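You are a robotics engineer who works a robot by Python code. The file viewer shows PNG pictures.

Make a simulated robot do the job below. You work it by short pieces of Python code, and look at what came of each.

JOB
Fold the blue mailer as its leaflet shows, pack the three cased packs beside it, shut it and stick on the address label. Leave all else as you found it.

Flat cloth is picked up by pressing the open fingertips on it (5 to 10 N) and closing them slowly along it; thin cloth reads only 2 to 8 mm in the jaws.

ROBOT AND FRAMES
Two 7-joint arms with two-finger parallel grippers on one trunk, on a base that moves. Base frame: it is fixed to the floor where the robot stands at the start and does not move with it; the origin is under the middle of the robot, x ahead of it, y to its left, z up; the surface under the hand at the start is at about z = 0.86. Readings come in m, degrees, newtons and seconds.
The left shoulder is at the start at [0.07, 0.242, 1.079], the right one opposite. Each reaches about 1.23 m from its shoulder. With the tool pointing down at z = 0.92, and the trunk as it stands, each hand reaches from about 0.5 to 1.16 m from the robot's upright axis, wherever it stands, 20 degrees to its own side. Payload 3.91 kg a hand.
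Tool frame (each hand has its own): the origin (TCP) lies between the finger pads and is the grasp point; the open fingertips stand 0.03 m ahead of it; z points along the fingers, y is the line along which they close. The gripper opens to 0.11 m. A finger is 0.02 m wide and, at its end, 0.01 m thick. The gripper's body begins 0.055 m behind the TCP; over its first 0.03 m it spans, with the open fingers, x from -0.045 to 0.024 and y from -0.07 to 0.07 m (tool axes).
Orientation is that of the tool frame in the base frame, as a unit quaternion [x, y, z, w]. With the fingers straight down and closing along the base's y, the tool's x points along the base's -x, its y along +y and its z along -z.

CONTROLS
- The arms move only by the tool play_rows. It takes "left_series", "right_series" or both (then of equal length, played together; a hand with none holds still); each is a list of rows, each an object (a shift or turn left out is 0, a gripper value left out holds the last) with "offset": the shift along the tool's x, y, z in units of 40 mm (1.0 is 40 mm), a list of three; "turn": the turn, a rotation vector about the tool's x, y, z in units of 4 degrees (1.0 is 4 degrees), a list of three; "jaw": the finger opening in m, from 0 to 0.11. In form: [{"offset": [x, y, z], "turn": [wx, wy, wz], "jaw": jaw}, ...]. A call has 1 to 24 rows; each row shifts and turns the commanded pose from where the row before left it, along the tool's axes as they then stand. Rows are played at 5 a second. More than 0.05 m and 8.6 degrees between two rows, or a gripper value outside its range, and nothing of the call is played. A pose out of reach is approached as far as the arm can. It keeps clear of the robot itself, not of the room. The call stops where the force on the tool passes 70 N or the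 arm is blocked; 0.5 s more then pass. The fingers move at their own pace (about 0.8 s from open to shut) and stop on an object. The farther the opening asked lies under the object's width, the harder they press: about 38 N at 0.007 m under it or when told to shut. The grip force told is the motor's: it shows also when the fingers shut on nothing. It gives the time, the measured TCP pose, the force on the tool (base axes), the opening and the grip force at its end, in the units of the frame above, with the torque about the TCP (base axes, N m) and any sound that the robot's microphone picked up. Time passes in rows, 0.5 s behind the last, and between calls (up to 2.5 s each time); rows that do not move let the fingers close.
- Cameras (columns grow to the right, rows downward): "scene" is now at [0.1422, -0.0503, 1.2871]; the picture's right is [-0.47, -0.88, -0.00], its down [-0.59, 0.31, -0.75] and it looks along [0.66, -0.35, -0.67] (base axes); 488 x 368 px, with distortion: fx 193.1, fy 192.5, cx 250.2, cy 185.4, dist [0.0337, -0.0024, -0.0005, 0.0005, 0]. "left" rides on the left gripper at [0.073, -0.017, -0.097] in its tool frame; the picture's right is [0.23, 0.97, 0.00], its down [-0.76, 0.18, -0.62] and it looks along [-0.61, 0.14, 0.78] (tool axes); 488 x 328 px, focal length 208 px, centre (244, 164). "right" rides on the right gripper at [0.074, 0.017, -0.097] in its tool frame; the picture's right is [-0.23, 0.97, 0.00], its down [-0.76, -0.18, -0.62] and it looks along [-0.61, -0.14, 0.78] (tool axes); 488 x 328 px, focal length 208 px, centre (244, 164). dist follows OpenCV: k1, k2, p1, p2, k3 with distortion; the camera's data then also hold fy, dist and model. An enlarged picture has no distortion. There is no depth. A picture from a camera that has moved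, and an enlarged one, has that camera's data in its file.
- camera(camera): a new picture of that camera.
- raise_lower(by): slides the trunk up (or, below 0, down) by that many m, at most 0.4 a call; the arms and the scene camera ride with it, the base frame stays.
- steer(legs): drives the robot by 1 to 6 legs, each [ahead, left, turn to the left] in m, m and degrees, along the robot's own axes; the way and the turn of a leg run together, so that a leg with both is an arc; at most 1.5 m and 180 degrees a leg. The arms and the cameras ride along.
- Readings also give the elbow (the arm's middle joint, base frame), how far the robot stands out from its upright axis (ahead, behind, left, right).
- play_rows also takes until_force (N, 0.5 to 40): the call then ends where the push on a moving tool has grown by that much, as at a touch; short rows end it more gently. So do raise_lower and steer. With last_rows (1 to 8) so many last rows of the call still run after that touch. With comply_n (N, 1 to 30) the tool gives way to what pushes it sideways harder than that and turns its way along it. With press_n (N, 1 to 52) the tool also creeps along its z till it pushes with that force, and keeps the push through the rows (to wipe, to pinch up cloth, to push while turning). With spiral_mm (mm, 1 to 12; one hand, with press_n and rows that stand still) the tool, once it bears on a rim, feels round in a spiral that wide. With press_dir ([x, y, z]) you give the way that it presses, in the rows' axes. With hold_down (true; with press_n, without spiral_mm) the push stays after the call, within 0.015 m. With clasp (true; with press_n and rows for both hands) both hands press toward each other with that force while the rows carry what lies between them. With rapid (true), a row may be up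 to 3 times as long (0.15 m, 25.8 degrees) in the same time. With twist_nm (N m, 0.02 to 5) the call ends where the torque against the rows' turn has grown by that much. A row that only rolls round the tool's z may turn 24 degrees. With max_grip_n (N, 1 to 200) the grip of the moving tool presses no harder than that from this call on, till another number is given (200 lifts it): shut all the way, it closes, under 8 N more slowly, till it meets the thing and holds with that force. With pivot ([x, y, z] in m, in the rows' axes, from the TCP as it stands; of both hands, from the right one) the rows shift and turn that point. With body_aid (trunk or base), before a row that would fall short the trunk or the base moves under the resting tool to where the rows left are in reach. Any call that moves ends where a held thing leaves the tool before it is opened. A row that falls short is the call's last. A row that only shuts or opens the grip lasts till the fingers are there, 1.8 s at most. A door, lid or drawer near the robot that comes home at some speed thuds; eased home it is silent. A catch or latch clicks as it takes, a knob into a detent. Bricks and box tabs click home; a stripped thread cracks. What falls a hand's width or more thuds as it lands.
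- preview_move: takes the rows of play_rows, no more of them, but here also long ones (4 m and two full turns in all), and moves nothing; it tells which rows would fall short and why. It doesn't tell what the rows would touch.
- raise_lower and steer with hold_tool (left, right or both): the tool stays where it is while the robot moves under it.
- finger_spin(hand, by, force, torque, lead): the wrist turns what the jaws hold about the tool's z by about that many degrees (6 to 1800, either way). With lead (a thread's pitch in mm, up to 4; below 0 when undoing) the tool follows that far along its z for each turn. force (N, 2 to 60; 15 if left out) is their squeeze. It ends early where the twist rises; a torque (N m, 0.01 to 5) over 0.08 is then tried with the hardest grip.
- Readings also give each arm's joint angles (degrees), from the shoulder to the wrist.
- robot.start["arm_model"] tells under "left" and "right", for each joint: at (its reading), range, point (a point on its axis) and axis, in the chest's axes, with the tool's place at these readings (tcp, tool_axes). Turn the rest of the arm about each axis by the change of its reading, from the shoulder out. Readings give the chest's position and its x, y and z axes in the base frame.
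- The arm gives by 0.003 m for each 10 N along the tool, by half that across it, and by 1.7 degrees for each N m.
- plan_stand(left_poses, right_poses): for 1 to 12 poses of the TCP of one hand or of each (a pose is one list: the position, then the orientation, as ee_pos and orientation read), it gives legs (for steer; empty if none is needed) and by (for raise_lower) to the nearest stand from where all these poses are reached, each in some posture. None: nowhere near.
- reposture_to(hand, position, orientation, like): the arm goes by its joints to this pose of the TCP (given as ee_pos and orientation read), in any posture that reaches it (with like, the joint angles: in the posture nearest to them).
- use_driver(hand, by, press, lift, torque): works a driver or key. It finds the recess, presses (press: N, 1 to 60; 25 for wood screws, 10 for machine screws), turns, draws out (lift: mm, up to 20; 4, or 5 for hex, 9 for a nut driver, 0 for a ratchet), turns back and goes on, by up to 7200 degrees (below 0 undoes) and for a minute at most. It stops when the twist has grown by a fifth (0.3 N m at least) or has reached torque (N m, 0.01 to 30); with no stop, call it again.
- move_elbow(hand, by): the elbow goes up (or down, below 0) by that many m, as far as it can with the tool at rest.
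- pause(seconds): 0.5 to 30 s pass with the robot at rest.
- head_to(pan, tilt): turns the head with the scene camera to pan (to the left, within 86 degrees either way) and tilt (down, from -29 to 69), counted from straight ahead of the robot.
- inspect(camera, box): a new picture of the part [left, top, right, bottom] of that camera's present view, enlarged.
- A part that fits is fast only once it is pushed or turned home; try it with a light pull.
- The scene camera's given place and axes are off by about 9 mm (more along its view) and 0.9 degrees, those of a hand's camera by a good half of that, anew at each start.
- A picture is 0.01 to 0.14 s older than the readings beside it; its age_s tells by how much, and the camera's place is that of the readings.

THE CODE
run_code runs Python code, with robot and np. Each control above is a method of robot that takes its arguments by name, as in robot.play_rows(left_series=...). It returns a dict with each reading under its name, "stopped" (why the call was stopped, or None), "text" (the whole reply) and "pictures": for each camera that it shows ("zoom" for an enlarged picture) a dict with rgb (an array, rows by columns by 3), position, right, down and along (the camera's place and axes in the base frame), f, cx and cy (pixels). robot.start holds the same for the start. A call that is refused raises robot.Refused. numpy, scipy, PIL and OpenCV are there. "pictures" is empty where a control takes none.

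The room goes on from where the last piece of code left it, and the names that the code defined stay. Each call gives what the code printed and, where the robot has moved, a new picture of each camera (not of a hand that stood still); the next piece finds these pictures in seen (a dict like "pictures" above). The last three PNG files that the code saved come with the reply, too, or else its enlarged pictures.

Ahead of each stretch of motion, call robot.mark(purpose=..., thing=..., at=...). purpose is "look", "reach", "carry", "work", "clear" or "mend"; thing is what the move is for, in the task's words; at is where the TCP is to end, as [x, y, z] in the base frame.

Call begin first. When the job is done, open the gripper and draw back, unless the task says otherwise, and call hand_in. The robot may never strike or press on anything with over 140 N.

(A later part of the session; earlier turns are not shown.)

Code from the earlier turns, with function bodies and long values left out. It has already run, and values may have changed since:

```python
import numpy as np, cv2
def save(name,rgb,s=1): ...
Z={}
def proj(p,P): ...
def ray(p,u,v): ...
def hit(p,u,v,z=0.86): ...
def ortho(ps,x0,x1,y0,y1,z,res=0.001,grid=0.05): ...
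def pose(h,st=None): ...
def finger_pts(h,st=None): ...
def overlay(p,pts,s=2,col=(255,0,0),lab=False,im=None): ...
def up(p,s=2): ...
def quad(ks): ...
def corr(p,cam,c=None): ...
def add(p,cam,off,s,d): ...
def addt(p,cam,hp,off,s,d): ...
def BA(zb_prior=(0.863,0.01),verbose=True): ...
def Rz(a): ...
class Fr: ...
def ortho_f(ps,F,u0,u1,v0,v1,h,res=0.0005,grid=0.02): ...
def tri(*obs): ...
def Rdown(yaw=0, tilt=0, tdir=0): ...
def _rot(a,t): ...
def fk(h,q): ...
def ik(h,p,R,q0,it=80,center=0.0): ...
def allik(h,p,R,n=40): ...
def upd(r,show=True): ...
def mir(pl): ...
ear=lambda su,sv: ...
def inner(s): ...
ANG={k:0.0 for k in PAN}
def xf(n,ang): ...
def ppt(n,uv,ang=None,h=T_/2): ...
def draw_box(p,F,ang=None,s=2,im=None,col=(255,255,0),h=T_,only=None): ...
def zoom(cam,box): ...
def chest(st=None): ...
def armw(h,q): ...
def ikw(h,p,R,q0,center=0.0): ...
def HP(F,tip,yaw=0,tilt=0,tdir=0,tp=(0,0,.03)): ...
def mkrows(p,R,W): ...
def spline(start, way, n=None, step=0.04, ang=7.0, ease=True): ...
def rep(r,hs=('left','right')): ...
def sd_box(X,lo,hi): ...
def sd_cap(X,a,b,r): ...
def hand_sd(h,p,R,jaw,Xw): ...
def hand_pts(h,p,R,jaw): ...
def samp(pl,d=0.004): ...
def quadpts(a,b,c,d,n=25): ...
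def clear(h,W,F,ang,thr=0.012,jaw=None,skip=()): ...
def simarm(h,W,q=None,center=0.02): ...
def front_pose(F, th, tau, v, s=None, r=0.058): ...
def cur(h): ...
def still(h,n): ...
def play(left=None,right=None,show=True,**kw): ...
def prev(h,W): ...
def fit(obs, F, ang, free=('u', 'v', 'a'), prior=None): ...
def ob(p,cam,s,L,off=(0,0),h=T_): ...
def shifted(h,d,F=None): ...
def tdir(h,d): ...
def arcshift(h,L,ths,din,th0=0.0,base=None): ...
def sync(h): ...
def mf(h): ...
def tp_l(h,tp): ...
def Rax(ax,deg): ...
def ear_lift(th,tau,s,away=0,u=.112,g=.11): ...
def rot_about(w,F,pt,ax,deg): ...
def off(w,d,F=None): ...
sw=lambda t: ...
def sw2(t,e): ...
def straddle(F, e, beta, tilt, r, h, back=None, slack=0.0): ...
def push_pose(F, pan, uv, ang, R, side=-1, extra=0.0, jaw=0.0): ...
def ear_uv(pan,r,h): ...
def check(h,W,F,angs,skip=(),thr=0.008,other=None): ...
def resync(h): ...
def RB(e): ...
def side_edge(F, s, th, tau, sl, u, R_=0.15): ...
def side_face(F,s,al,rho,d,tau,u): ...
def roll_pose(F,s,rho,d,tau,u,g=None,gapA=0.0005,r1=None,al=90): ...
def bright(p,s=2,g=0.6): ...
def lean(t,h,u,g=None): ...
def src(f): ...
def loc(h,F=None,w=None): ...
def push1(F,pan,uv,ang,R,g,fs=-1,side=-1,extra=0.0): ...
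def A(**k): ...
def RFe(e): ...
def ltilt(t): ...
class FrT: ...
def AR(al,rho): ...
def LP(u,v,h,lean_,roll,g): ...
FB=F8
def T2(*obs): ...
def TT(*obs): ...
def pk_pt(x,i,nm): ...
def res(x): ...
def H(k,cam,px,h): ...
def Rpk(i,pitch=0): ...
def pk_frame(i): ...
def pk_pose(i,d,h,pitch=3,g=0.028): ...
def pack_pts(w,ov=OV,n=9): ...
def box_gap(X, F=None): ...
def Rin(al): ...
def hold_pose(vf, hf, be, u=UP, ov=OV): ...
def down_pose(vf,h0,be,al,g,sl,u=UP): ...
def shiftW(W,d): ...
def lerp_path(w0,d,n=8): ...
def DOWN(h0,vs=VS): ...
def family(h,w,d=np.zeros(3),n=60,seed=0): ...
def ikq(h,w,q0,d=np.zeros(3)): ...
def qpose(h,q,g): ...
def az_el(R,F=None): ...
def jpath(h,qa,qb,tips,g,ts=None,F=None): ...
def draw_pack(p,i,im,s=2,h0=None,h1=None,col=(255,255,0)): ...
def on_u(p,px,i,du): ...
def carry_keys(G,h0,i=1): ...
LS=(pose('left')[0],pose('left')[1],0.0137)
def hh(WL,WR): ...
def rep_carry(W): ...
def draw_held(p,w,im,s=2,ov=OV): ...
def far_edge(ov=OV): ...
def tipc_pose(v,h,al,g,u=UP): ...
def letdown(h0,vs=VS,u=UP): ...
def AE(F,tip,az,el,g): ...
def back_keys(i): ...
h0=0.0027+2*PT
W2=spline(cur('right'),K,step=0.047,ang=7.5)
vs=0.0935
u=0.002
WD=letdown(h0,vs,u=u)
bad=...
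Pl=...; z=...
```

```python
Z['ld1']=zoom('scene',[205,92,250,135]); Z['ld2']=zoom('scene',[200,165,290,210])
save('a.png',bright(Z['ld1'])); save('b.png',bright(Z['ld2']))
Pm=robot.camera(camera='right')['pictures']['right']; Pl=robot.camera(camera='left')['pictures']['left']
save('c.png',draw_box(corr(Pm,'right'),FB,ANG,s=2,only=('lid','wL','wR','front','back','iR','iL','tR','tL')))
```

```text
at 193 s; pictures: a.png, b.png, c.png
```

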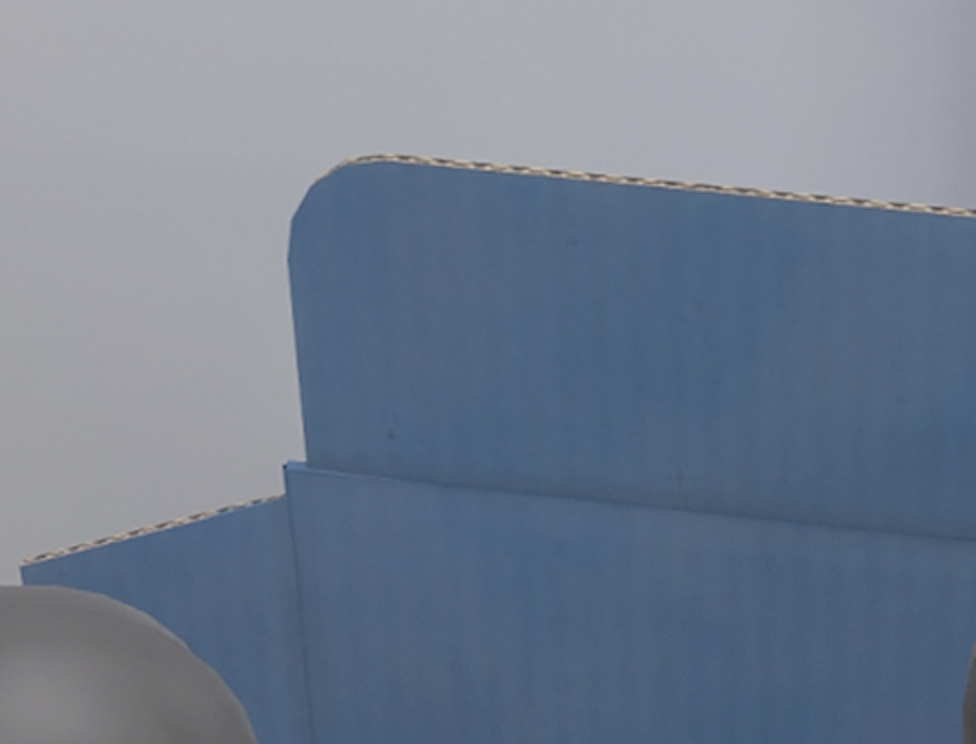

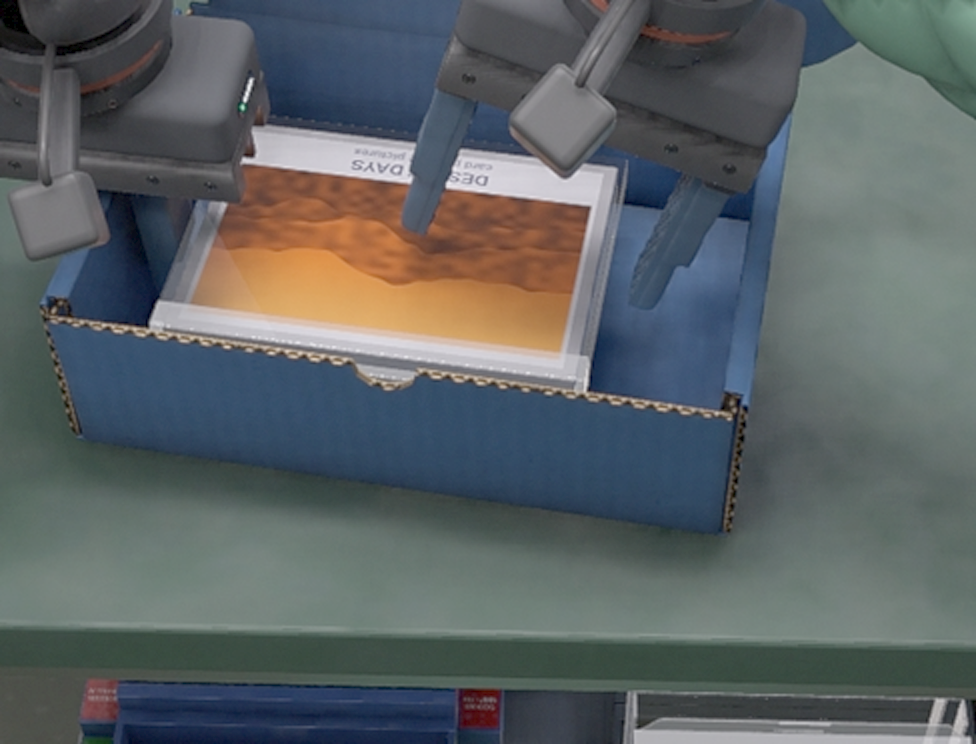

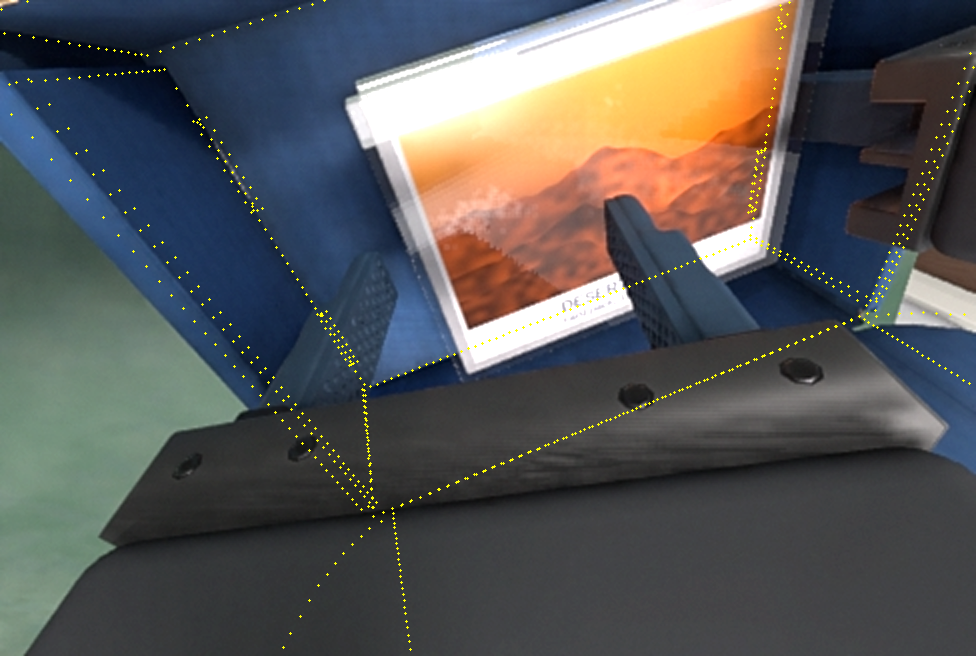

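```python
o=ob(Z['ld1'],'scene',2,[('lid',(0.307,0.11),(286,464)),('wL',(0.2995,0.11),(286,499)),('wL',(0.278,0.1735),(20,568)),('tuck',(0.307,0.105),(308,466)),('tuck',(0.3745,0.083),(385,163))])
o+=ob(Z['ld'],'scene',2,[('tuck',(0.3745,-0.083),(647,103))])
o+=ob(Z['ld2'],'scene',2,[('front',(-0.1523,0.118),(50,320)),('front',(-0.1523,-0.118),(728,415)),('front',(-0.142,0),(387,385)),('front',(-0.1523,0.0105),(352,364)),('front',(-0.1523,-0.0105),(420,374)),('back',(0.1523,0.118),(190,5))],h=0.00135)
o+=ob(Z['ld2'],'scene',2,[('front',(-0.0793,0.118),(82,437)),('front',(-0.0793,-0.118),(724,531))],h=0.0)
F9,a9=fit(o,FB,ANG,free=('u','v','a','front','back','lid'))
print(FB.l(F9.c),np.degrees(F9.a-FB.a))
F9b,a9b=fit(o,FB,A(lid=0),free=('u','v','a','front','back'))
save('a.png',draw_box(corr(Z['ld1'],'scene'),F9,a9,s=2,only=('lid','tuck','wL')))
save('b.png',draw_box(corr(Z['ld'],'scene'),F9,a9,s=2,only=('lid','tuck','wL','wR','front','back')))
for nm,uv in (('lid',(0.1523,0)),('lid',(0.307,0)),('tuck',(0.3745,0)),('front',(-0.1523,0.05))): print(nm,np.round(ppt(nm,uv,a9)*1000,1),np.round(ppt(nm,uv,a9b)*1000,1))
```

```text
fit {'u': np.float64(1.8), 'v': np.float64(-2.7), 'a': np.float64(-0.6), 'front': np.float64(83.5), 'back': np.float64(87.5), 'lid': np.float64(-2.8)} rms mm 0.87 in F0 [-54.2  65.8   0. ] -10.34
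[ 0.00183932 -0.00266533  0.        ] -0.5795574907944524
fit {'u': np.float64(1.3), 'v': np.float64(-2.7), 'a': np.float64(-0.5), 'front': np.float64(83.9), 'back': np.float64(85.4)} rms mm 0.93 in F0 [-54.8  66.    0. ] -10.27
lid [82.5  0.  74.3] [85.2  0.  74.1]
lid [ 96.8   0.  228.3] [ 97.6   0.  228.3]
tuck [103.    0.  295.5] [103.    0.  295.6]
front [-87.6  50.   73.9] [-87.1  50.   73.9]
at 193 s; pictures: a.png, b.png
```

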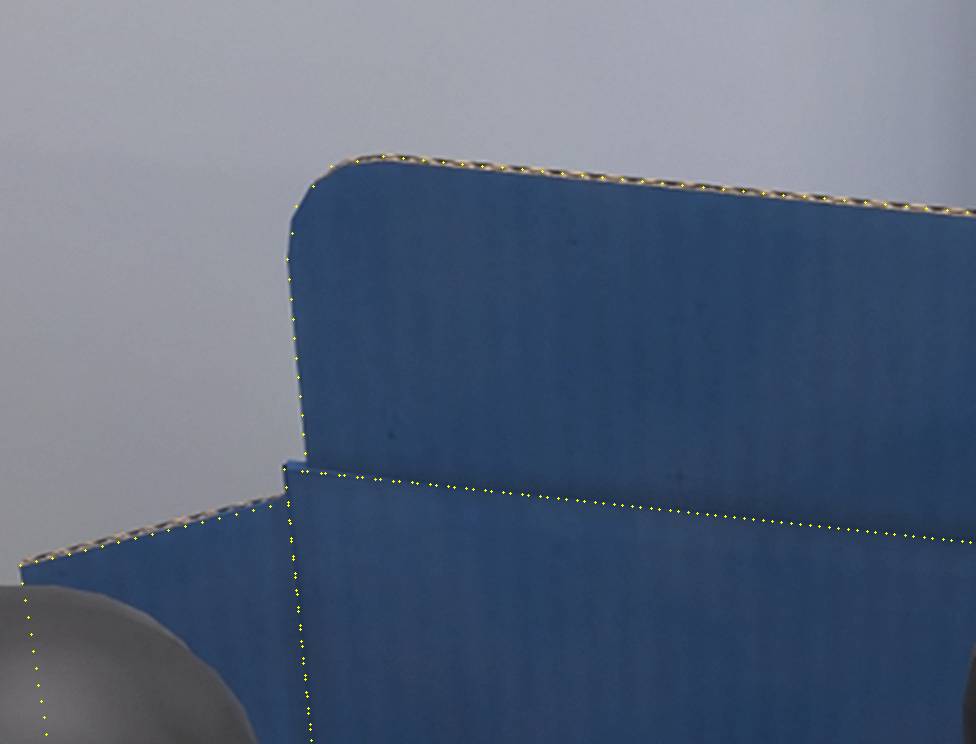

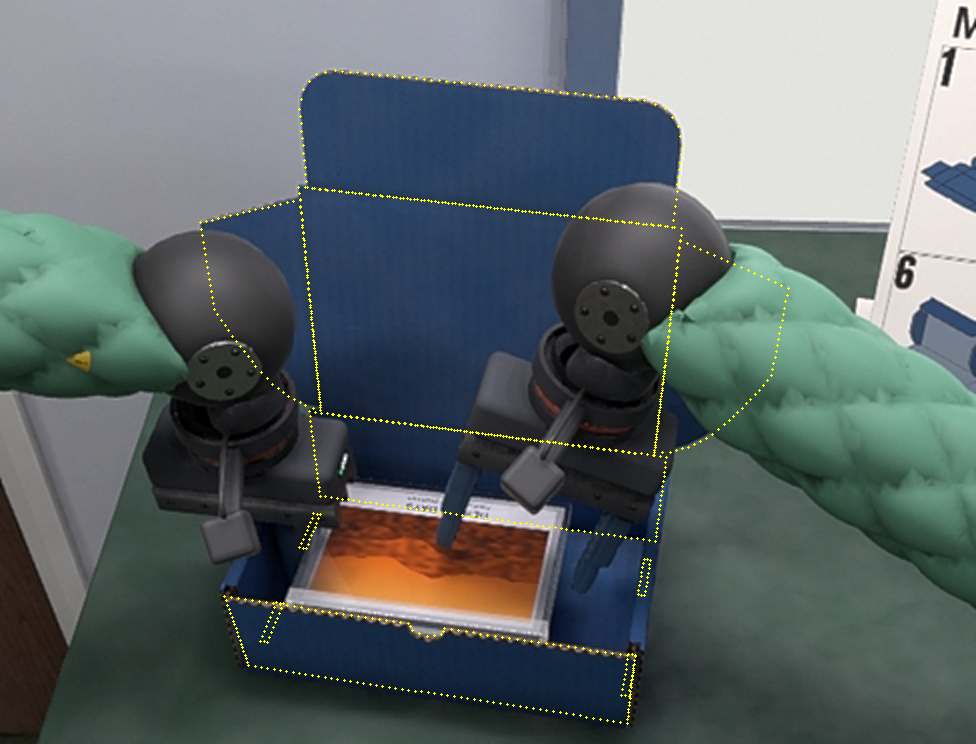

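```python
FB=Fr(F9.w((0,0.0007,0)),np.degrees(F9.a)); ANG.update(front=83.7,back=86.5,lid=-1.7)
SG={'left':1,'right':-1}
def LA(phi,a=0,psi=0,b=None,aR=None):
    b=np.interp(phi,(72,88,95.2),(90.5,89.5,86.5)) if b is None else b
    return A(back=b,lid=180-b-phi,wL=a,wR=a if aR is None else aR,tuck=psi)
LAM=35
def wing_pose(h,ang,g=0.0,back=0.0,lam=LAM,r=0.101,w=0.036,F=None):
    F=F or FB; s=SG[h]; pan='wL' if s>0 else 'wR'; Rp,_=xf(pan,ang); er=F.R@Rp[:,0]; ea=s*(F.R@Rp[:,1]); l=np.radians(lam)
    z=-(np.cos(l)*er+np.sin(l)*ea); x=np.sin(l)*er-np.cos(l)*ea; R=np.c_[x,np.cross(z,x),z]
    tip=F.w(ppt(pan,(0.1523+r,s*(0.11+w)),ang)); return (tip-z*(0.03+back),R,g)
def tuck_pose(h,ang,g=0.0,back=0.0,t0=0.043,ov=0.011,F=None,dy=0.0):
    F=F or FB; s=SG[h]; Rp,_=xf('tuck',ang); et=F.R@Rp[:,0]; z=-s*F.R[:,1]; x=-et; R=np.c_[x,np.cross(z,x),z]
    tip=F.w(ppt('tuck',(0.307+t0,s*(0.105-ov)),ang))-F.R@Rp[:,2]*dy; return (tip-z*(0.03+back),R,g)
a0=LA(95.2)
sync('right'); resync('left')
KW={}
cl=cur('left'); cr=cur('right'); tl=FB.l(cl[0]+cl[1][:,2]*0.03); tr=FB.l(cr[0]+cr[1][:,2]*0.03); print(tl,tr)
KW['left']=[HP(FB,(tl[0],tl[1]+0.0005,0.035),0,6,180)+(0.0137,),HP(FB,(tl[0],tl[1]+0.003,0.088),3,6,170)+(0.0137,),HP(FB,(0.012,0.155,0.155),30,14,120)+(0.024,),HP(FB,(0.055,0.185,0.21),68,28,94)+(0.026,),wing_pose('left',a0,0.026,0.052),wing_pose('left',a0,0.026,0.02),wing_pose('left',a0,0.026)]
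KW['right']=[HP(FB,(tr[0],tr[1]-0.003,0.075),0,18,-90)+(0.07,),HP(FB,(0.0,-0.07,0.118),-5,22,-92)+(0.04,),HP(FB,(0.012,-0.145,0.165),-32,26,-98)+(0.026,),HP(FB,(0.055,-0.185,0.21),-68,31,-92)+(0.026,),wing_pose('right',a0,0.026,0.052),wing_pose('right',a0,0.026,0.02),wing_pose('right',a0,0.026)]
SEQ=[(0,95.2),(15,94),(30,92),(45,89),(60,85),(75,80),(88,75),(96,68),(97,59),(95,50),(92,42)]
for h in ('left','right'):
    W=spline(cur(h),KW[h],n=16); print(h)
    for w in W: print('  ',loc(h,w=w)[0],clear(h,w,FB,a0,thr=0.010))
    WS=[wing_pose(h,LA(p,a)) for a,p in SEQ]
    for w,(a,p) in zip(WS,SEQ): print('  ',a,p,loc(h,w=w)[0],az_el(w[1],FB),clear(h,w,FB,LA(p,a),thr=0.015,skip=('wL','wR')))
    prev(h,KW[h]+WS[1:])
print([hh(wing_pose('left',LA(p,a)),wing_pose('right',LA(p,a))) for a,p in SEQ])
```

```text
[0.10315651 0.05773104 0.00071972] [-0.02957287 -0.01715895  0.04601086]
left
   [103.   57.3   1. ] {'f-:floor': 2.8, 'f-:back': -6.0, 'body:back': 7.5, 'f+:lid': 8.5, 'f-:lid': -9.2, 'body:lid': -18.3, 'wrist:lid': -48.6, 'wrist:tuck': -44.6, 'body:wL': 7.9, 'wrist:wL': -21.6}
   [102.9  56.9   3.2] {'f-:floor': 3.6, 'f+:back': 8.0, 'f-:back': -5.9, 'body:back': 9.7, 'f+:lid': 3.6, 'f-:lid': -9.1, 'body:lid': -18.3, 'wrist:lid': -45.0, 'wrist:tuck': -43.0, 'body:wL': 2.9, 'wrist:wL': -17.2}
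   [102.9  56.9   8. ] {'f-:floor': 7.2, 'f+:back': 5.2, 'f-:back': -5.1, 'f+:lid': -0.8, 'f-:lid': -9.3, 'body:lid': -18.3, 'wrist:lid': -41.9, 'wrist:tuck': -41.7, 'body:wL': -4.0, 'wrist:wL': -12.3}
   [103.   57.3  15.7] {'f+:back': 4.3, 'f-:back': -3.6, 'f+:lid': -2.8, 'f-:lid': -8.2, 'body:lid': -17.7, 'wrist:lid': -39.4, 'wrist:tuck': -39.2, 'body:wL': -12.0, 'wrist:wL': -6.4}
   [103.1  57.9  26.8] {'f+:back': 3.4, 'f-:back': 0.3, 'f+:lid': -5.8, 'f-:lid': -8.2, 'body:lid': -17.7, 'wrist:lid': -37.4, 'wrist:tuck': -37.3, 'body:wL': -9.3, 'wrist:wL': 1.4}
   [103.2  59.   61.8] {'f+:back': 6.2, 'f-:back': 6.9, 'f+:lid': -8.8, 'f-:lid': -8.4, 'body:lid': -18.2, 'wrist:lid': -34.7, 'wrist:tuck': -34.2, 'body:wL': -9.7, 'wrist:wL': 6.9}
   [ 86.8  76.7 111.3] {'f+:lid': -5.6, 'f-:lid': -7.1, 'body:lid': -18.3, 'wrist:lid': -2.3, 'body:tuck': -18.3, 'wrist:tuck': -14.7, 'f+:wL': 5.1, 'body:wL': -11.3, 'wrist:wL': 8.8}
   [ 33.4 127.7 137.6] {}
   [ 13.  156.2 158. ] {}
   [ 22.4 165.4 177.5] {}
   [ 35.5 175.3 194.9] {}
   [ 49.4 183.  207.1] {}
   [ 63.6 186.4 212.4] {}
   [ 84.5 182.8 215.9] {}
   [ 95.9 164.6 201.8] {}
   [ 92.9 146.  174.8] {}
   0 95.2 [ 92.9 146.  174.8] (-97, 55, 35) {}
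   15 94 [ 80.9 144.8 175.7] (-81, 56, 34) {}
   30 92 [ 67.6 141.2 175.9] (-63, 56, 34) {}
   45 89 [ 53.3 135.5 174.9] (-44, 54, 36) {}
   60 85 [ 39.8 128.  172.2] (-27, 51, 39) {}
   75 80 [ 27.5 119.3 167.8] (-12, 45, 45) {}
   88 75 [ 18.  111.3 162.6] (-1, 40, 50) {}
   96 68 [  7.6 106.2 154.6] (4, 33, 57) {}
   97 59 [ -4.  105.6 142.5] (4, 24, 66) {}
   95 50 [-13.7 106.9 128.7] (3, 15, 75) {}
   92 42 [-20.5 108.7 115.2] (1, 7, 83) {}
left preview: left hand would fall short: row 16, 17 (row 16: joint 6, 7 at its end (1 is at the shoulder); short by 0.014 m and 6.0 degrees; another posture of the arm reaches the last pose; with body_aid the robot looks for a place from which the rows are in reach)
right
   [-30.  -16.3  46.3] {'f-:front': -1.1}
   [-30.7 -15.3  48.4] {'f-:front': 5.2}
   [-31.2 -15.1  52.4] {}
   [-31.2 -15.9  58.6] {}
   [-30.6 -17.9  67.1] {}
   [-25.8 -25.3  81.1] {}
   [  1.7 -75.3 121.8] {}
   [   5.5 -113.   144.2] {}
   [   9.6 -141.7  161.9] {}
   [  23.1 -157.   178.9] {}
   [  36.7 -170.2  195.3] {}
   [  49.9 -181.2  207.3] {}
   [  64.4 -188.3  212.6] {}
   [  85.9 -184.6  216.1] {}
   [  95.6 -163.7  200.7] {}
   [  92.9 -146.   174.8] {}
   0 95.2 [  92.9 -146.   174.8] (97, 55, 35) {}
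   15 94 [  80.9 -144.8  175.7] (81, 56, 34) {}
   30 92 [  67.6 -141.2  175.9] (63, 56, 34) {}
   45 89 [  53.3 -135.5  174.9] (44, 54, 36) {}
   60 85 [  39.8 -128.   172.2] (27, 51, 39) {}
   75 80 [  27.5 -119.3  167.8] (12, 45, 45) {}
   88 75 [  18.  -111.3  162.6] (1, 40, 50) {}
   96 68 [   7.6 -106.2  154.6] (-4, 33, 57) {}
   97 59 [  -4.  -105.6  142.5] (-4, 24, 66) {}
   95 50 [ -13.7 -106.9  128.7] (-3, 15, 75) {}
   92 42 [ -20.5 -108.7  115.2] (-1, 7, 83) {}
right preview: every row is in reach
[263, 269, 258, 233, 188, 144, 109, 73, 68, 78, 94]
at 193 s; pictures: scene
```

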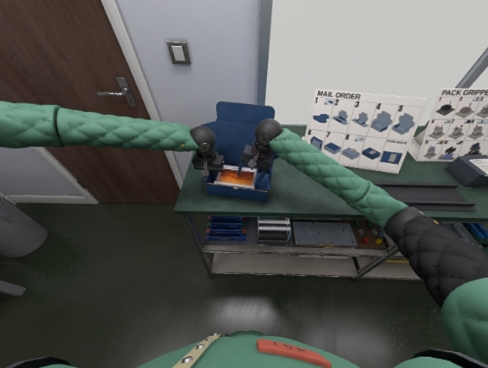

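```python
FB=Fr(F9.w((0,0.0007,0)),F9.a); print(FB.c,np.degrees(FB.a))
def build_KW():
    KW={}
    cl=cur('left'); cr=cur('right'); tl=FB.l(cl[0]+cl[1][:,2]*0.03); tr=FB.l(cr[0]+cr[1][:,2]*0.03); print(tl,tr)
    KW['left']=[(cl[0]+np.array([0,0,0.035]),cl[1],0.0137),HP(FB,(tl[0],tl[1]+0.002,0.088),3,6,170)+(0.0137,),HP(FB,(0.012,0.155,0.155),30,14,120)+(0.024,),HP(FB,(0.055,0.185,0.21),68,28,94)+(0.026,),wing_pose('left',a0,0.026,0.052),wing_pose('left',a0,0.026,0.02),wing_pose('left',a0,0.026)]
    KW['right']=[HP(FB,(tr[0],tr[1]-0.003,0.075),0,18,-90)+(0.07,),HP(FB,(0.0,-0.07,0.118),-5,22,-92)+(0.04,),HP(FB,(0.012,-0.145,0.165),-32,26,-98)+(0.026,),HP(FB,(0.055,-0.185,0.21),-68,31,-92)+(0.026,),wing_pose('right',a0,0.026,0.052),wing_pose('right',a0,0.026,0.02),wing_pose('right',a0,0.026)]
    return KW
KW=build_KW()
for h in ('left','right'):
    W=spline(cur(h),KW[h],n=16); print(h)
    for w in W: print('  ',loc(h,w=w)[0],clear(h,w,FB,a0,thr=0.010))
    WS=[wing_pose(h,LA(p,a)) for a,p in SEQ]
    prev(h,KW[h]+WS[1:])
    for cen in (0.0,0.05):
        o_=simarm(h,W+spline(WS[0],WS[1:],n=20),center=cen); Qs=np.array(o_[0] if isinstance(o_,tuple) else o_); print(np.round(Qs[[8,15,22,29,-1]]).astype(int))
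```

```text
[0.61870031 0.16268085 0.86      ] -24.482368394315056
[-0.00202046  0.118195    0.00071972] [ 0.00111535 -0.03417222  0.04601086]
left
   [ -2.  118.2  26.6] {'f+:eFL': 5.6, 'f-:eFL': 5.4, 'f+:eBL': 5.8, 'f-:eBL': 5.2, 'f+:oL': 3.0, 'f-:oL': 7.7, 'f+:tL': 3.0, 'f-:tL': 1.3, 'f+:iL': 9.6, 'f-:iL': 1.2}
   [ -2.  119.3  76.7] {'f+:oL': 4.0, 'f-:oL': 6.8, 'f+:tL': 4.0, 'f-:tL': 0.8, 'f-:iL': 0.8}
   [ -1.4 123.7 106.1] {}
   [  1.4 134.2 126.5] {}
   [  6.2 146.6 142.4] {}
   [ 12.5 155.7 156.3] {}
   [ 18.8 162.4 169.9] {}
   [ 26.3 169.1 183.1] {}
   [ 34.8 175.3 194.7] {}
   [ 44.1 180.6 203.9] {}
   [ 54.2 184.8 209.7] {}
   [ 66.6 187.4 212.7] {}
   [ 82.2 186.3 215.2] {}
   [ 94.5 179.7 216.9] {}
   [ 94.5 158.2 192.1] {}
   [ 92.9 146.  174.8] {}
left preview: left hand would fall short: row 15, 16, 17 (row 15: joint 5 at its end (1 is at the shoulder); short by 0.019 m and 8.0 degrees; another posture of the arm reaches the last pose; with body_aid the robot looks for a place from which the rows are in reach)
left err max 0.1085 qmin [  87.   14. -147.   89. -164.   41. -119.] qmax [119.  52. -96. 132. -56.  93. 146.]
[[  94   51  -97  104  -74   70  -89]
 [  90   44  -97   90  -57   69  -62]
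 [ 100   52 -109  112  -91   42    3]
 [  90   50 -105  128 -151   65   84]
 [ 114   14 -147  131 -164   93  146]]
left err max 0.1085 qmin [  68.   14. -147.   89. -164.   57. -120.] qmax [119.  54. -77. 132. -62.  93. 146.]
[[  85   51  -86  104  -79   76  -87]
 [  82   44  -85   90  -64   75  -59]
 [  76   53  -80  112  -99   57    1]
 [  69   50  -81  128 -152   72   70]
 [ 114   14 -147  131 -164   93  146]]
right
   [  1.1 -36.3  70.3] {}
   [-1.000e-01 -5.900e+01  1.078e+02] {}
   [  1.1 -84.9 129.4] {}
   [   3.3 -108.6  143.8] {}
   [   6.8 -129.8  155.2] {}
   [  12.4 -146.   165.8] {}
   [  19.6 -158.5  177.1] {}
   [  28.4 -169.1  188.3] {}
   [  38.  -177.3  198.3] {}
   [  47.7 -182.8  206.1] {}
   [  56.5 -185.2  210.5] {}
   [  68.3 -184.3  213.4] {}
   [  82.6 -181.2  215.7] {}
   [  94.7 -176.9  217.1] {}
   [  94.4 -157.2  190.7] {}
   [  92.9 -146.   174.8] {}
right preview: right hand would fall short: row 12, 13, 14, 15, 16, 17 (row 12: the arm would meet the robot's body; short by 0.013 m and 10.0 degrees; another posture of the arm reaches the last pose; with body_aid the robot looks for a place from which the rows are in reach)
right err max 0.0776 qmin [ -14.  -23.  -52.  106.  -29. -112.   75.] qmax [ 46.  39.  -9. 135.  81. -35. 172.]
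[[  42   39  -30  117   76  -98  120]
 [  42   32  -27  106   78  -98  151]
 [  26    6   -9  124   27 -112  172]
 [  10  -23   -9  132  -29  -91  172]
 [ -14  -23  -10  132  -20  -35  172]]
right err max 0.0776 qmin [ -14.  -23.  -80.  106.  -29. -115.   80.] qmax [ 77.  57.   0. 135. 105. -35. 172.]
[[  71   56  -71  117   91  -70  124]
 [  77   52  -80  106  103  -63  151]
 [  25    0   -5  124   21 -115  165]
 [  10  -23   -9  132  -29  -91  172]
 [ -14  -23  -10  132  -20  -35  172]]
at 193 s; pictures: scene
```

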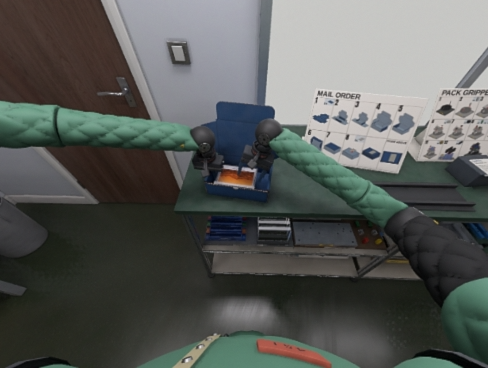

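```python
WP={'left':dict(lam=20,flip=1,r=0.103,w=0.040),'right':dict(lam=22,flip=-1,r=0.103,w=0.040)}
def wing_pose(h,ang,g=0.0,back=0.0,F=None,**k):
    F=F or FB; P_=dict(WP[h]); P_.update(k); s=SG[h]; pan='wL' if s>0 else 'wR'; Rp,_=xf(pan,ang); er=F.R@Rp[:,0]; ea=s*(F.R@Rp[:,1]); l=np.radians(P_['lam'])
    z=-(np.cos(l)*er+np.sin(l)*ea); x=P_['flip']*(np.sin(l)*er-np.cos(l)*ea); R=np.c_[x,np.cross(z,x),z]
    tip=F.w(ppt(pan,(0.1523+P_['r'],s*(0.11+P_['w'])),ang)); return (tip-z*(0.03+back),R,g)
def build_KW():
    KW={}
    cl=cur('left'); cr=cur('right'); tl=FB.l(cl[0]+cl[1][:,2]*0.03); tr=FB.l(cr[0]+cr[1][:,2]*0.03)
    KW['left']=[(cl[0]+np.array([0,0,0.035]),cl[1],0.0137),HP(FB,(tl[0],tl[1]+0.002,0.088),3,6,170)+(0.0137,),HP(FB,(0.012,0.16,0.16),30,10,130)+(0.024,),HP(FB,(0.055,0.185,0.222),68,17,94)+(0.026,),wing_pose('left',a0,0.026,0.05),wing_pose('left',a0,0.026,0.02),wing_pose('left',a0,0.026)]
    KW['right']=[HP(FB,(tr[0],tr[1]-0.003,0.075),0,18,-90)+(0.07,),HP(FB,(0.0,-0.07,0.118),5,20,-92)+(0.04,),HP(FB,(0.012,-0.145,0.17),32,21,-98)+(0.026,),HP(FB,(0.055,-0.18,0.222),68,22,-92)+(0.026,),wing_pose('right',a0,0.026,0.05),wing_pose('right',a0,0.026,0.02),wing_pose('right',a0,0.026)]
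    return KW
KW=build_KW()
for h in ('left','right'):
    W=spline(cur(h),KW[h],n=16); print(h)
    for w in W[2:]: 
        c=clear(h,w,FB,a0,thr=0.012)
        if c: print('  ',loc(h,w=w)[0],c)
    WS=[wing_pose(h,LA(p,a)) for a,p in SEQ]
    for w,(a,p) in zip(WS,SEQ): print('  ',a,p,loc(h,w=w)[0],az_el(w[1],FB),clear(h,w,FB,LA(p,a),thr=0.02,skip=('wL','wR')))
    prev(h,KW[h]+WS[1:])
    for cen in (0.0,0.05):
        o_=simarm(h,W+spline(WS[0],WS[1:],n=20),center=cen); Qs=np.array(o_[0] if isinstance(o_,tuple) else o_); print(np.round(Qs[[8,15,22,29,-1]]).astype(int))
print([hh(wing_pose('left',LA(p,a)),wing_pose('right',LA(p,a))) for a,p in SEQ])
```

```text
left
   [ 94.8 156.9 195.6] {'f+:wL': 11.6, 'f-:wL': 11.7}
   [ 93.1 150.  176.8] {'f+:wL': 11.6, 'f-:wL': 11.6}
   0 95.2 [ 93.1 150.  176.8] (-104, 69, 20) {}
   15 94 [ 80.  148.6 177.7] (-86, 71, 19) {}
   30 92 [ 65.7 144.6 177.9] (-65, 71, 19) {}
   45 89 [ 50.4 138.3 176.8] (-43, 69, 21) {}
   60 85 [ 36.2 130.  173.9] (-24, 66, 24) {}
   75 80 [ 23.4 120.4 169.1] (-10, 60, 30) {}
   88 75 [ 13.6 111.4 163.5] (-1, 55, 35) {}
   96 68 [  3.2 105.8 154.9] (3, 48, 42) {}
   97 59 [ -8.4 105.1 142.2] (3, 39, 51) {}
   95 50 [-18.1 106.5 127.6] (2, 30, 60) {}
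   92 42 [-24.6 108.6 113.6] (1, 22, 68) {}
left preview: left hand would fall short: row 16, 17 (row 16: joint 5 at its end (1 is at the shoulder); short by 0.01 m and 4.0 degrees; another posture of the arm reaches the last pose; with body_aid the robot looks for a place from which the rows are in reach)
left err max 0.0649 qmin [  90.   23. -147.   90. -164.   57. -119.] qmax [118.  48. -98. 132. -67.  78. 136.]
[[  97   48  -99  104  -79   75  -85]
 [  94   41 -100   91  -68   75  -54]
 [ 100   47 -107  109  -88   59    4]
 [  98   47 -108  125 -128   65   76]
 [ 117   23 -147  132 -164   74  136]]
left err max 0.0649 qmin [  73.   23. -147.   90. -164.   68. -120.] qmax [118.  50. -87. 132. -70.  82. 136.]
[[  91   49  -91  104  -83   79  -84]
 [  89   41  -92   91  -72   79  -53]
 [  85   49  -87  109  -95   70    3]
 [  82   49  -90  125 -131   74   68]
 [ 117   23 -147  132 -164   74  136]]
right
   [  94.6 -156.9  193.8] {'f+:wR': 11.6, 'f-:wR': 11.6}
   [  93.1 -150.   176.8] {'f+:wR': 11.6, 'f-:wR': 11.6}
   0 95.2 [  93.1 -150.   176.8] (103, 67, -22) {}
   15 94 [  80.  -148.6  177.7] (85, 69, -21) {}
   30 92 [  65.7 -144.6  177.9] (64, 69, -21) {}
   45 89 [  50.4 -138.3  176.8] (43, 67, -23) {}
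   60 85 [  36.2 -130.   173.9] (25, 64, -26) {}
   75 80 [  23.4 -120.4  169.1] (11, 58, -32) {}
   88 75 [  13.6 -111.4  163.5] (1, 53, -37) {}
   96 68 [   3.2 -105.8  154.9] (-3, 46, -44) {}
   97 59 [  -8.4 -105.1  142.2] (-3, 37, -53) {}
   95 50 [ -18.1 -106.5  127.6] (-2, 28, -62) {}
   92 42 [ -24.6 -108.6  113.6] (-1, 20, -70) {}
right preview: every row is in reach
right err max 0.0000 qmin [  46.   29.  -77.  105.  -18. -111.  -24.] qmax [ 58.  45. -44. 133.  86. -93.  84.]
[[  53   44  -44  117   79  -95   20]
 [  56   40  -48  105   83  -95  -24]
 [  53   41  -49  120   60  -95   27]
 [  49   33  -56  128   27 -110   72]
 [  46   36  -77  132  -18 -103   84]]
right err max 0.0000 qmin [  43.   35.  -99.  105.  -19. -106.  -24.] qmax [ 86.  54. -66. 133.  99. -73. 111.]
[[  79   54  -78  117   90  -74   22]
 [  78   48  -79  105   97  -76  -24]
 [  80   50  -82  120   71  -75   36]
 [  86   41  -95  128   45  -91   99]
 [  43   36  -74  132  -19 -102   81]]
[244, 245, 233, 197, 162, 130, 107, 80, 76, 84, 96]
at 193 s; pictures: scene
```

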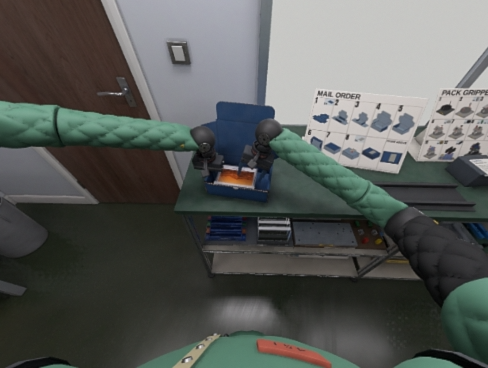

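```python
WP['left']=dict(lam=11,flip=1,r=0.107,w=0.042)
SEQ=[(0,95.2),(15,94),(30,92),(45,89),(60,85),(75,80),(88,75),(96,68),(97,59),(95,52),(93,46)]
KW=build_KW()
h='left'
WS=[wing_pose(h,LA(p,a)) for a,p in SEQ]
for w,(a,p) in zip(WS,SEQ): print('  ',a,p,loc(h,w=w)[0],az_el(w[1],FB),clear(h,w,FB,LA(p,a),thr=0.025,skip=('wL',)),hh(w,wing_pose('right',LA(p,a))))
for w in spline(cur(h),KW[h],n=16)[2:]: 
    c=clear(h,w,FB,a0,thr=0.015)
    if c: print('  ',loc(h,w=w)[0],c)
prev(h,KW[h]+WS[1:])
aT=LA(46,90,0)
TS=[(0,46),(20,45),(40,43),(60,40),(80,36),(95,31),(99,26),(99,21)]
WT=[tuck_pose(h,LA(p,90,ps)) for ps,p in TS]
for w,(ps,p) in zip(WT,TS): print('  ',ps,p,loc(h,w=w)[0],az_el(w[1],FB),clear(h,w,FB,LA(p,90,ps),thr=0.015,skip=('tuck',)))
wrel=wing_pose(h,aT,0.016,0.045); wpre=tuck_pose(h,aT,0.02,0.03)
mid=spline(wrel,[wpre],n=4,ease=False)
mid=[(m[0]+FB.R@np.array([-0.01,0.05,0.03])*s_,m[1],0.02) for m,s_ in zip(mid[:3],(0.7,1,0.7))]
print([az_el(m[1],FB) for m in mid])
Wall=KW[h][1::2]+[KW[h][-1]]+WS[2::2]+[wrel]+mid+[wpre]+WT[::2]+[WT[-1]]
print(len(Wall)); prev(h,Wall)
for cen in (0.0,0.05):
    o_=simarm(h,spline(cur(h),Wall,n=90),center=cen); Qs=np.array(o_[0] if isinstance(o_,tuple) else o_); print(np.round(Qs[40::7]).astype(int))
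```

```text
0 95.2 [ 93.5 152.  180.8] (-115, 78, 11) {'cam:tuck': 17.7} 222
   15 94 [ 79.7 150.6 181.7] (-96, 79, 10) {'cam:tuck': 20.4} 225
   30 92 [ 64.8 146.4 182. ] (-70, 80, 10) {'cam:tuck': 22.5} 219
   45 89 [ 48.9 139.7 180.8] (-42, 78, 12) {'cam:tuck': 24.5} 187
   60 85 [ 34.1 131.  177.8] (-21, 74, 15) {} 154
   75 80 [ 20.8 120.9 172.7] (-8, 69, 21) {} 126
   88 75 [ 10.7 111.5 166.8] (-1, 64, 26) {} 107
   96 68 [-1.000e-01  1.056e+02  1.579e+02] (2, 57, 33) {} 81
   97 59 [-12.2 104.9 144.6] (2, 48, 42) {'body:tuck': 25.0} 78
   95 52 [-20.2 106.3 132.9] (1, 41, 49) {} 85
   93 46 [-25.8 107.8 122.2] (1, 35, 55) {} 93
   [ 95.2 155.8 200.4] {'f+:wL': 11.6, 'f-:wL': 11.7}
   [ 93.5 152.  180.8] {'f+:wL': 11.6, 'f-:wL': 11.6}
left preview: every row is in reach
   0 46 [-58.7  94.  216.6] (-90, 0, -46) {}
   20 45 [-69.7  94.  201.9] (-90, 0, -25) {}
   40 43 [-77.4  94.  182.1] (-90, 0, -3) {}
   60 40 [-80.3  94.  159.1] (-90, 0, 20) {}
   80 36 [-77.4  94.  135.4] (-90, 0, 44) {'f-:wL': 11.1}
   95 31 [-72.8  94.  115.4] (-90, 0, 64) {'f+:wL': 13.6, 'f-:wL': 3.9}
   99 26 [-73.  94. 101.] (-90, 0, 73) {'f-:eFL': 12.6, 'f+:wL': 11.3, 'f-:wL': 1.5, 'f+:oL': 14.8, 'f-:oL': 10.9, 'f+:tL': 14.8, 'f-:tL': 10.9, 'f+:iL': 14.9, 'f-:iL': 11.0}
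   99 21 [-74.7  94.   87.7] (-90, 0, 78) {'f+:front': 4.3, 'f-:front': 9.7, 'f+:eFL': 3.9, 'f-:eFL': 0.4, 'f+:wL': 11.3, 'f-:wL': 1.5, 'f+:oL': 1.3, 'f-:oL': -1.4, 'f+:tL': 1.5, 'f-:tL': -1.5, 'f+:iL': 2.0, 'f-:iL': -0.3}
[(-29, 48, 31), (-64, 43, 4), (-83, 24, -23)]
19
left preview: every row is in reach
left err max 0.0007 qmin [  37.   39. -113.   91. -164.   41. -118.] qmax [103.  69. -56. 138.  -9.  79.  98.]
[[  93   48 -112  131 -152   68   96]
 [  86   63  -98  135 -134   54   83]
 [  87   69  -95  123  -73   42   54]
 [  75   65  -86  112  -29   50   37]
 [  65   60  -81  109  -10   52   27]
 [  55   59  -72  109  -16   53  -11]
 [  45   56  -64  107  -23   55  -48]
 [  37   52  -56  103  -29   59  -83]]
left err max 0.0008 qmin [  29.   39. -103.   91. -164.   53. -119.] qmax [ 94.  66. -44. 138. -26.  83.  89.]
[[  74   51  -90  131 -153   74   83]
 [  60   62  -69  135 -133   63   73]
 [  60   66  -63  123  -81   53   57]
 [  52   62  -58  112  -42   57   49]
 [  44   55  -54  109  -28   56   42]
 [  37   53  -48  109  -32   58    3]
 [  32   51  -45  107  -35   60  -37]
 [  29   48  -44  103  -38   63  -76]]
at 193 s; pictures: scene
```

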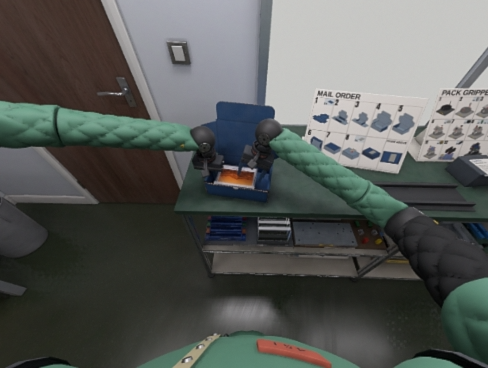

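```python
KW['left'][0]=(KW['left'][0][0]+FB.R@np.array([0,0.001,0]),)+KW['left'][0][1:]
WL=spline(cur('left'),KW['left'],n=18); WR=spline(cur('right'),KW['right'],n=18)
print(min(hh(a,b) for a,b in zip(WL,WR)))
ok=True
for h,W in (('left',WL),('right',WR)):
    for w in W:
        c=clear(h,w,FB,a0,thr=0.006)
        if c: print(h,loc(h,w=w)[0],c); ok&=all(v>0 for v in c.values())
if ok:
    robot.mark(purpose='reach',thing="mailer's lid wings",at=[float(x) for x in WR[-1][0]])
    r=play(left=WL,right=WR)
    print(loc('right')[0],loc('left')[0])
    Pm=robot.camera(camera='right')['pictures']['right']; Pl=robot.camera(camera='left')['pictures']['left']
    Z['w0']=zoom('scene',[180,85,310,210])
    save('a.png',draw_box(corr(Pl,'left'),FB,a0,s=2,only=('lid','tuck','wL'),h=0.00135))
    save('b.png',draw_box(corr(Pm,'right'),FB,a0,s=2,only=('lid','tuck','wR'),h=0.00135))
    save('c.png',draw_box(corr(Z['w0'],'scene'),FB,a0,s=2,only=('lid','tuck','wL','wR','front')))
```

```text
58
left [ -2.  118.8  22.4] {'f-:eFL': 4.7, 'f-:eBL': 4.6, 'f+:oL': 3.7, 'f+:tL': 3.7, 'f-:tL': 0.7, 'f-:iL': 0.6}
left [ -2.  119.6  64. ] {'f-:eFL': 4.2, 'f-:eBL': 5.2, 'f+:oL': 4.3, 'f+:tL': 4.4, 'f-:tL': -0.4, 'f-:iL': -0.4}
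at 193 s; pictures: none, as the robot has not moved
```

```python
KW=build_KW()
KW['left'][1]=(KW['left'][1][0]-FB.R@np.array([0,0.0015,0]),)+KW['left'][1][1:]
WL=spline(cur('left'),KW['left'],n=18); WR=spline(cur('right'),KW['right'],n=18)
ok=min(hh(a,b) for a,b in zip(WL,WR))>20
for h,W in (('left',WL),('right',WR)):
    for w in W:
        c=clear(h,w,FB,a0,thr=0.003)
        if c: print(h,loc(h,w=w)[0],c); ok&=all(v>0 for v in c.values())
if ok:
    robot.mark(purpose='reach',thing="mailer's lid wings",at=[float(x) for x in WR[-1][0]])
    r=play(left=WL,right=WR)
    print(loc('right')[0],loc('left')[0])
    Pm=robot.camera(camera='right')['pictures']['right']; Pl=robot.camera(camera='left')['pictures']['left']
    Z['w0']=zoom('scene',[180,85,310,210])
    save('a.png',draw_box(corr(Pl,'left'),FB,a0,s=2,only=('lid','tuck','wL'),h=0.00135))
    save('b.png',draw_box(corr(Pm,'right'),FB,a0,s=2,only=('lid','tuck','wR'),h=0.00135))
    save('c.png',draw_box(corr(Z['w0'],'scene'),FB,a0,s=2,only=('lid','tuck','wL','wR','front')))
```

```text
left [ -2.  118.2  22.4] {'f-:tL': 1.3, 'f-:iL': 1.2}
left [ -2.  118.2  64. ] {'f+:oL': 2.9, 'f-:tL': 0.9, 'f-:iL': 0.9}
t 197.3 stopped: None
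  >> left joints allow a turn about the tool's z of: [120.0, -240.0]
  >> right joints allow a turn about the tool's z of: [200.0, -150.0]
   left tip [ 90.3 153.5 179.4] z [-0.084 -0.201 -0.976] F [ 0.3 -0.3 -0.8] M [ 0.03  0.01 -0.04] gap 0.0256 grip 0.1 q [  98.   40. -103.   94.  -73.   78.  -50.] elb [-0.3   0.49  0.47]
   right tip [  92.6 -150.   177.7] z [-0.08   0.362 -0.929] F [ 0.1  1.2 -0.4] M [-0.01  0.    0.02] gap 0.0265 grip 0.2 q [ 57.  40. -48. 106.  82. -96. -22.] elb [-0.14 -0.63  0.2 ]
   meas-cmd left [-3.3  1.8 -1.4] deg 0.77
   meas-cmd right [-0.6  0.4  1.1] deg 0.98
[  92.6 -150.   177.7] [ 90.3 153.5 179.4]
at 197 s; pictures: scene, right, left, a.png, b.png, c.png
```

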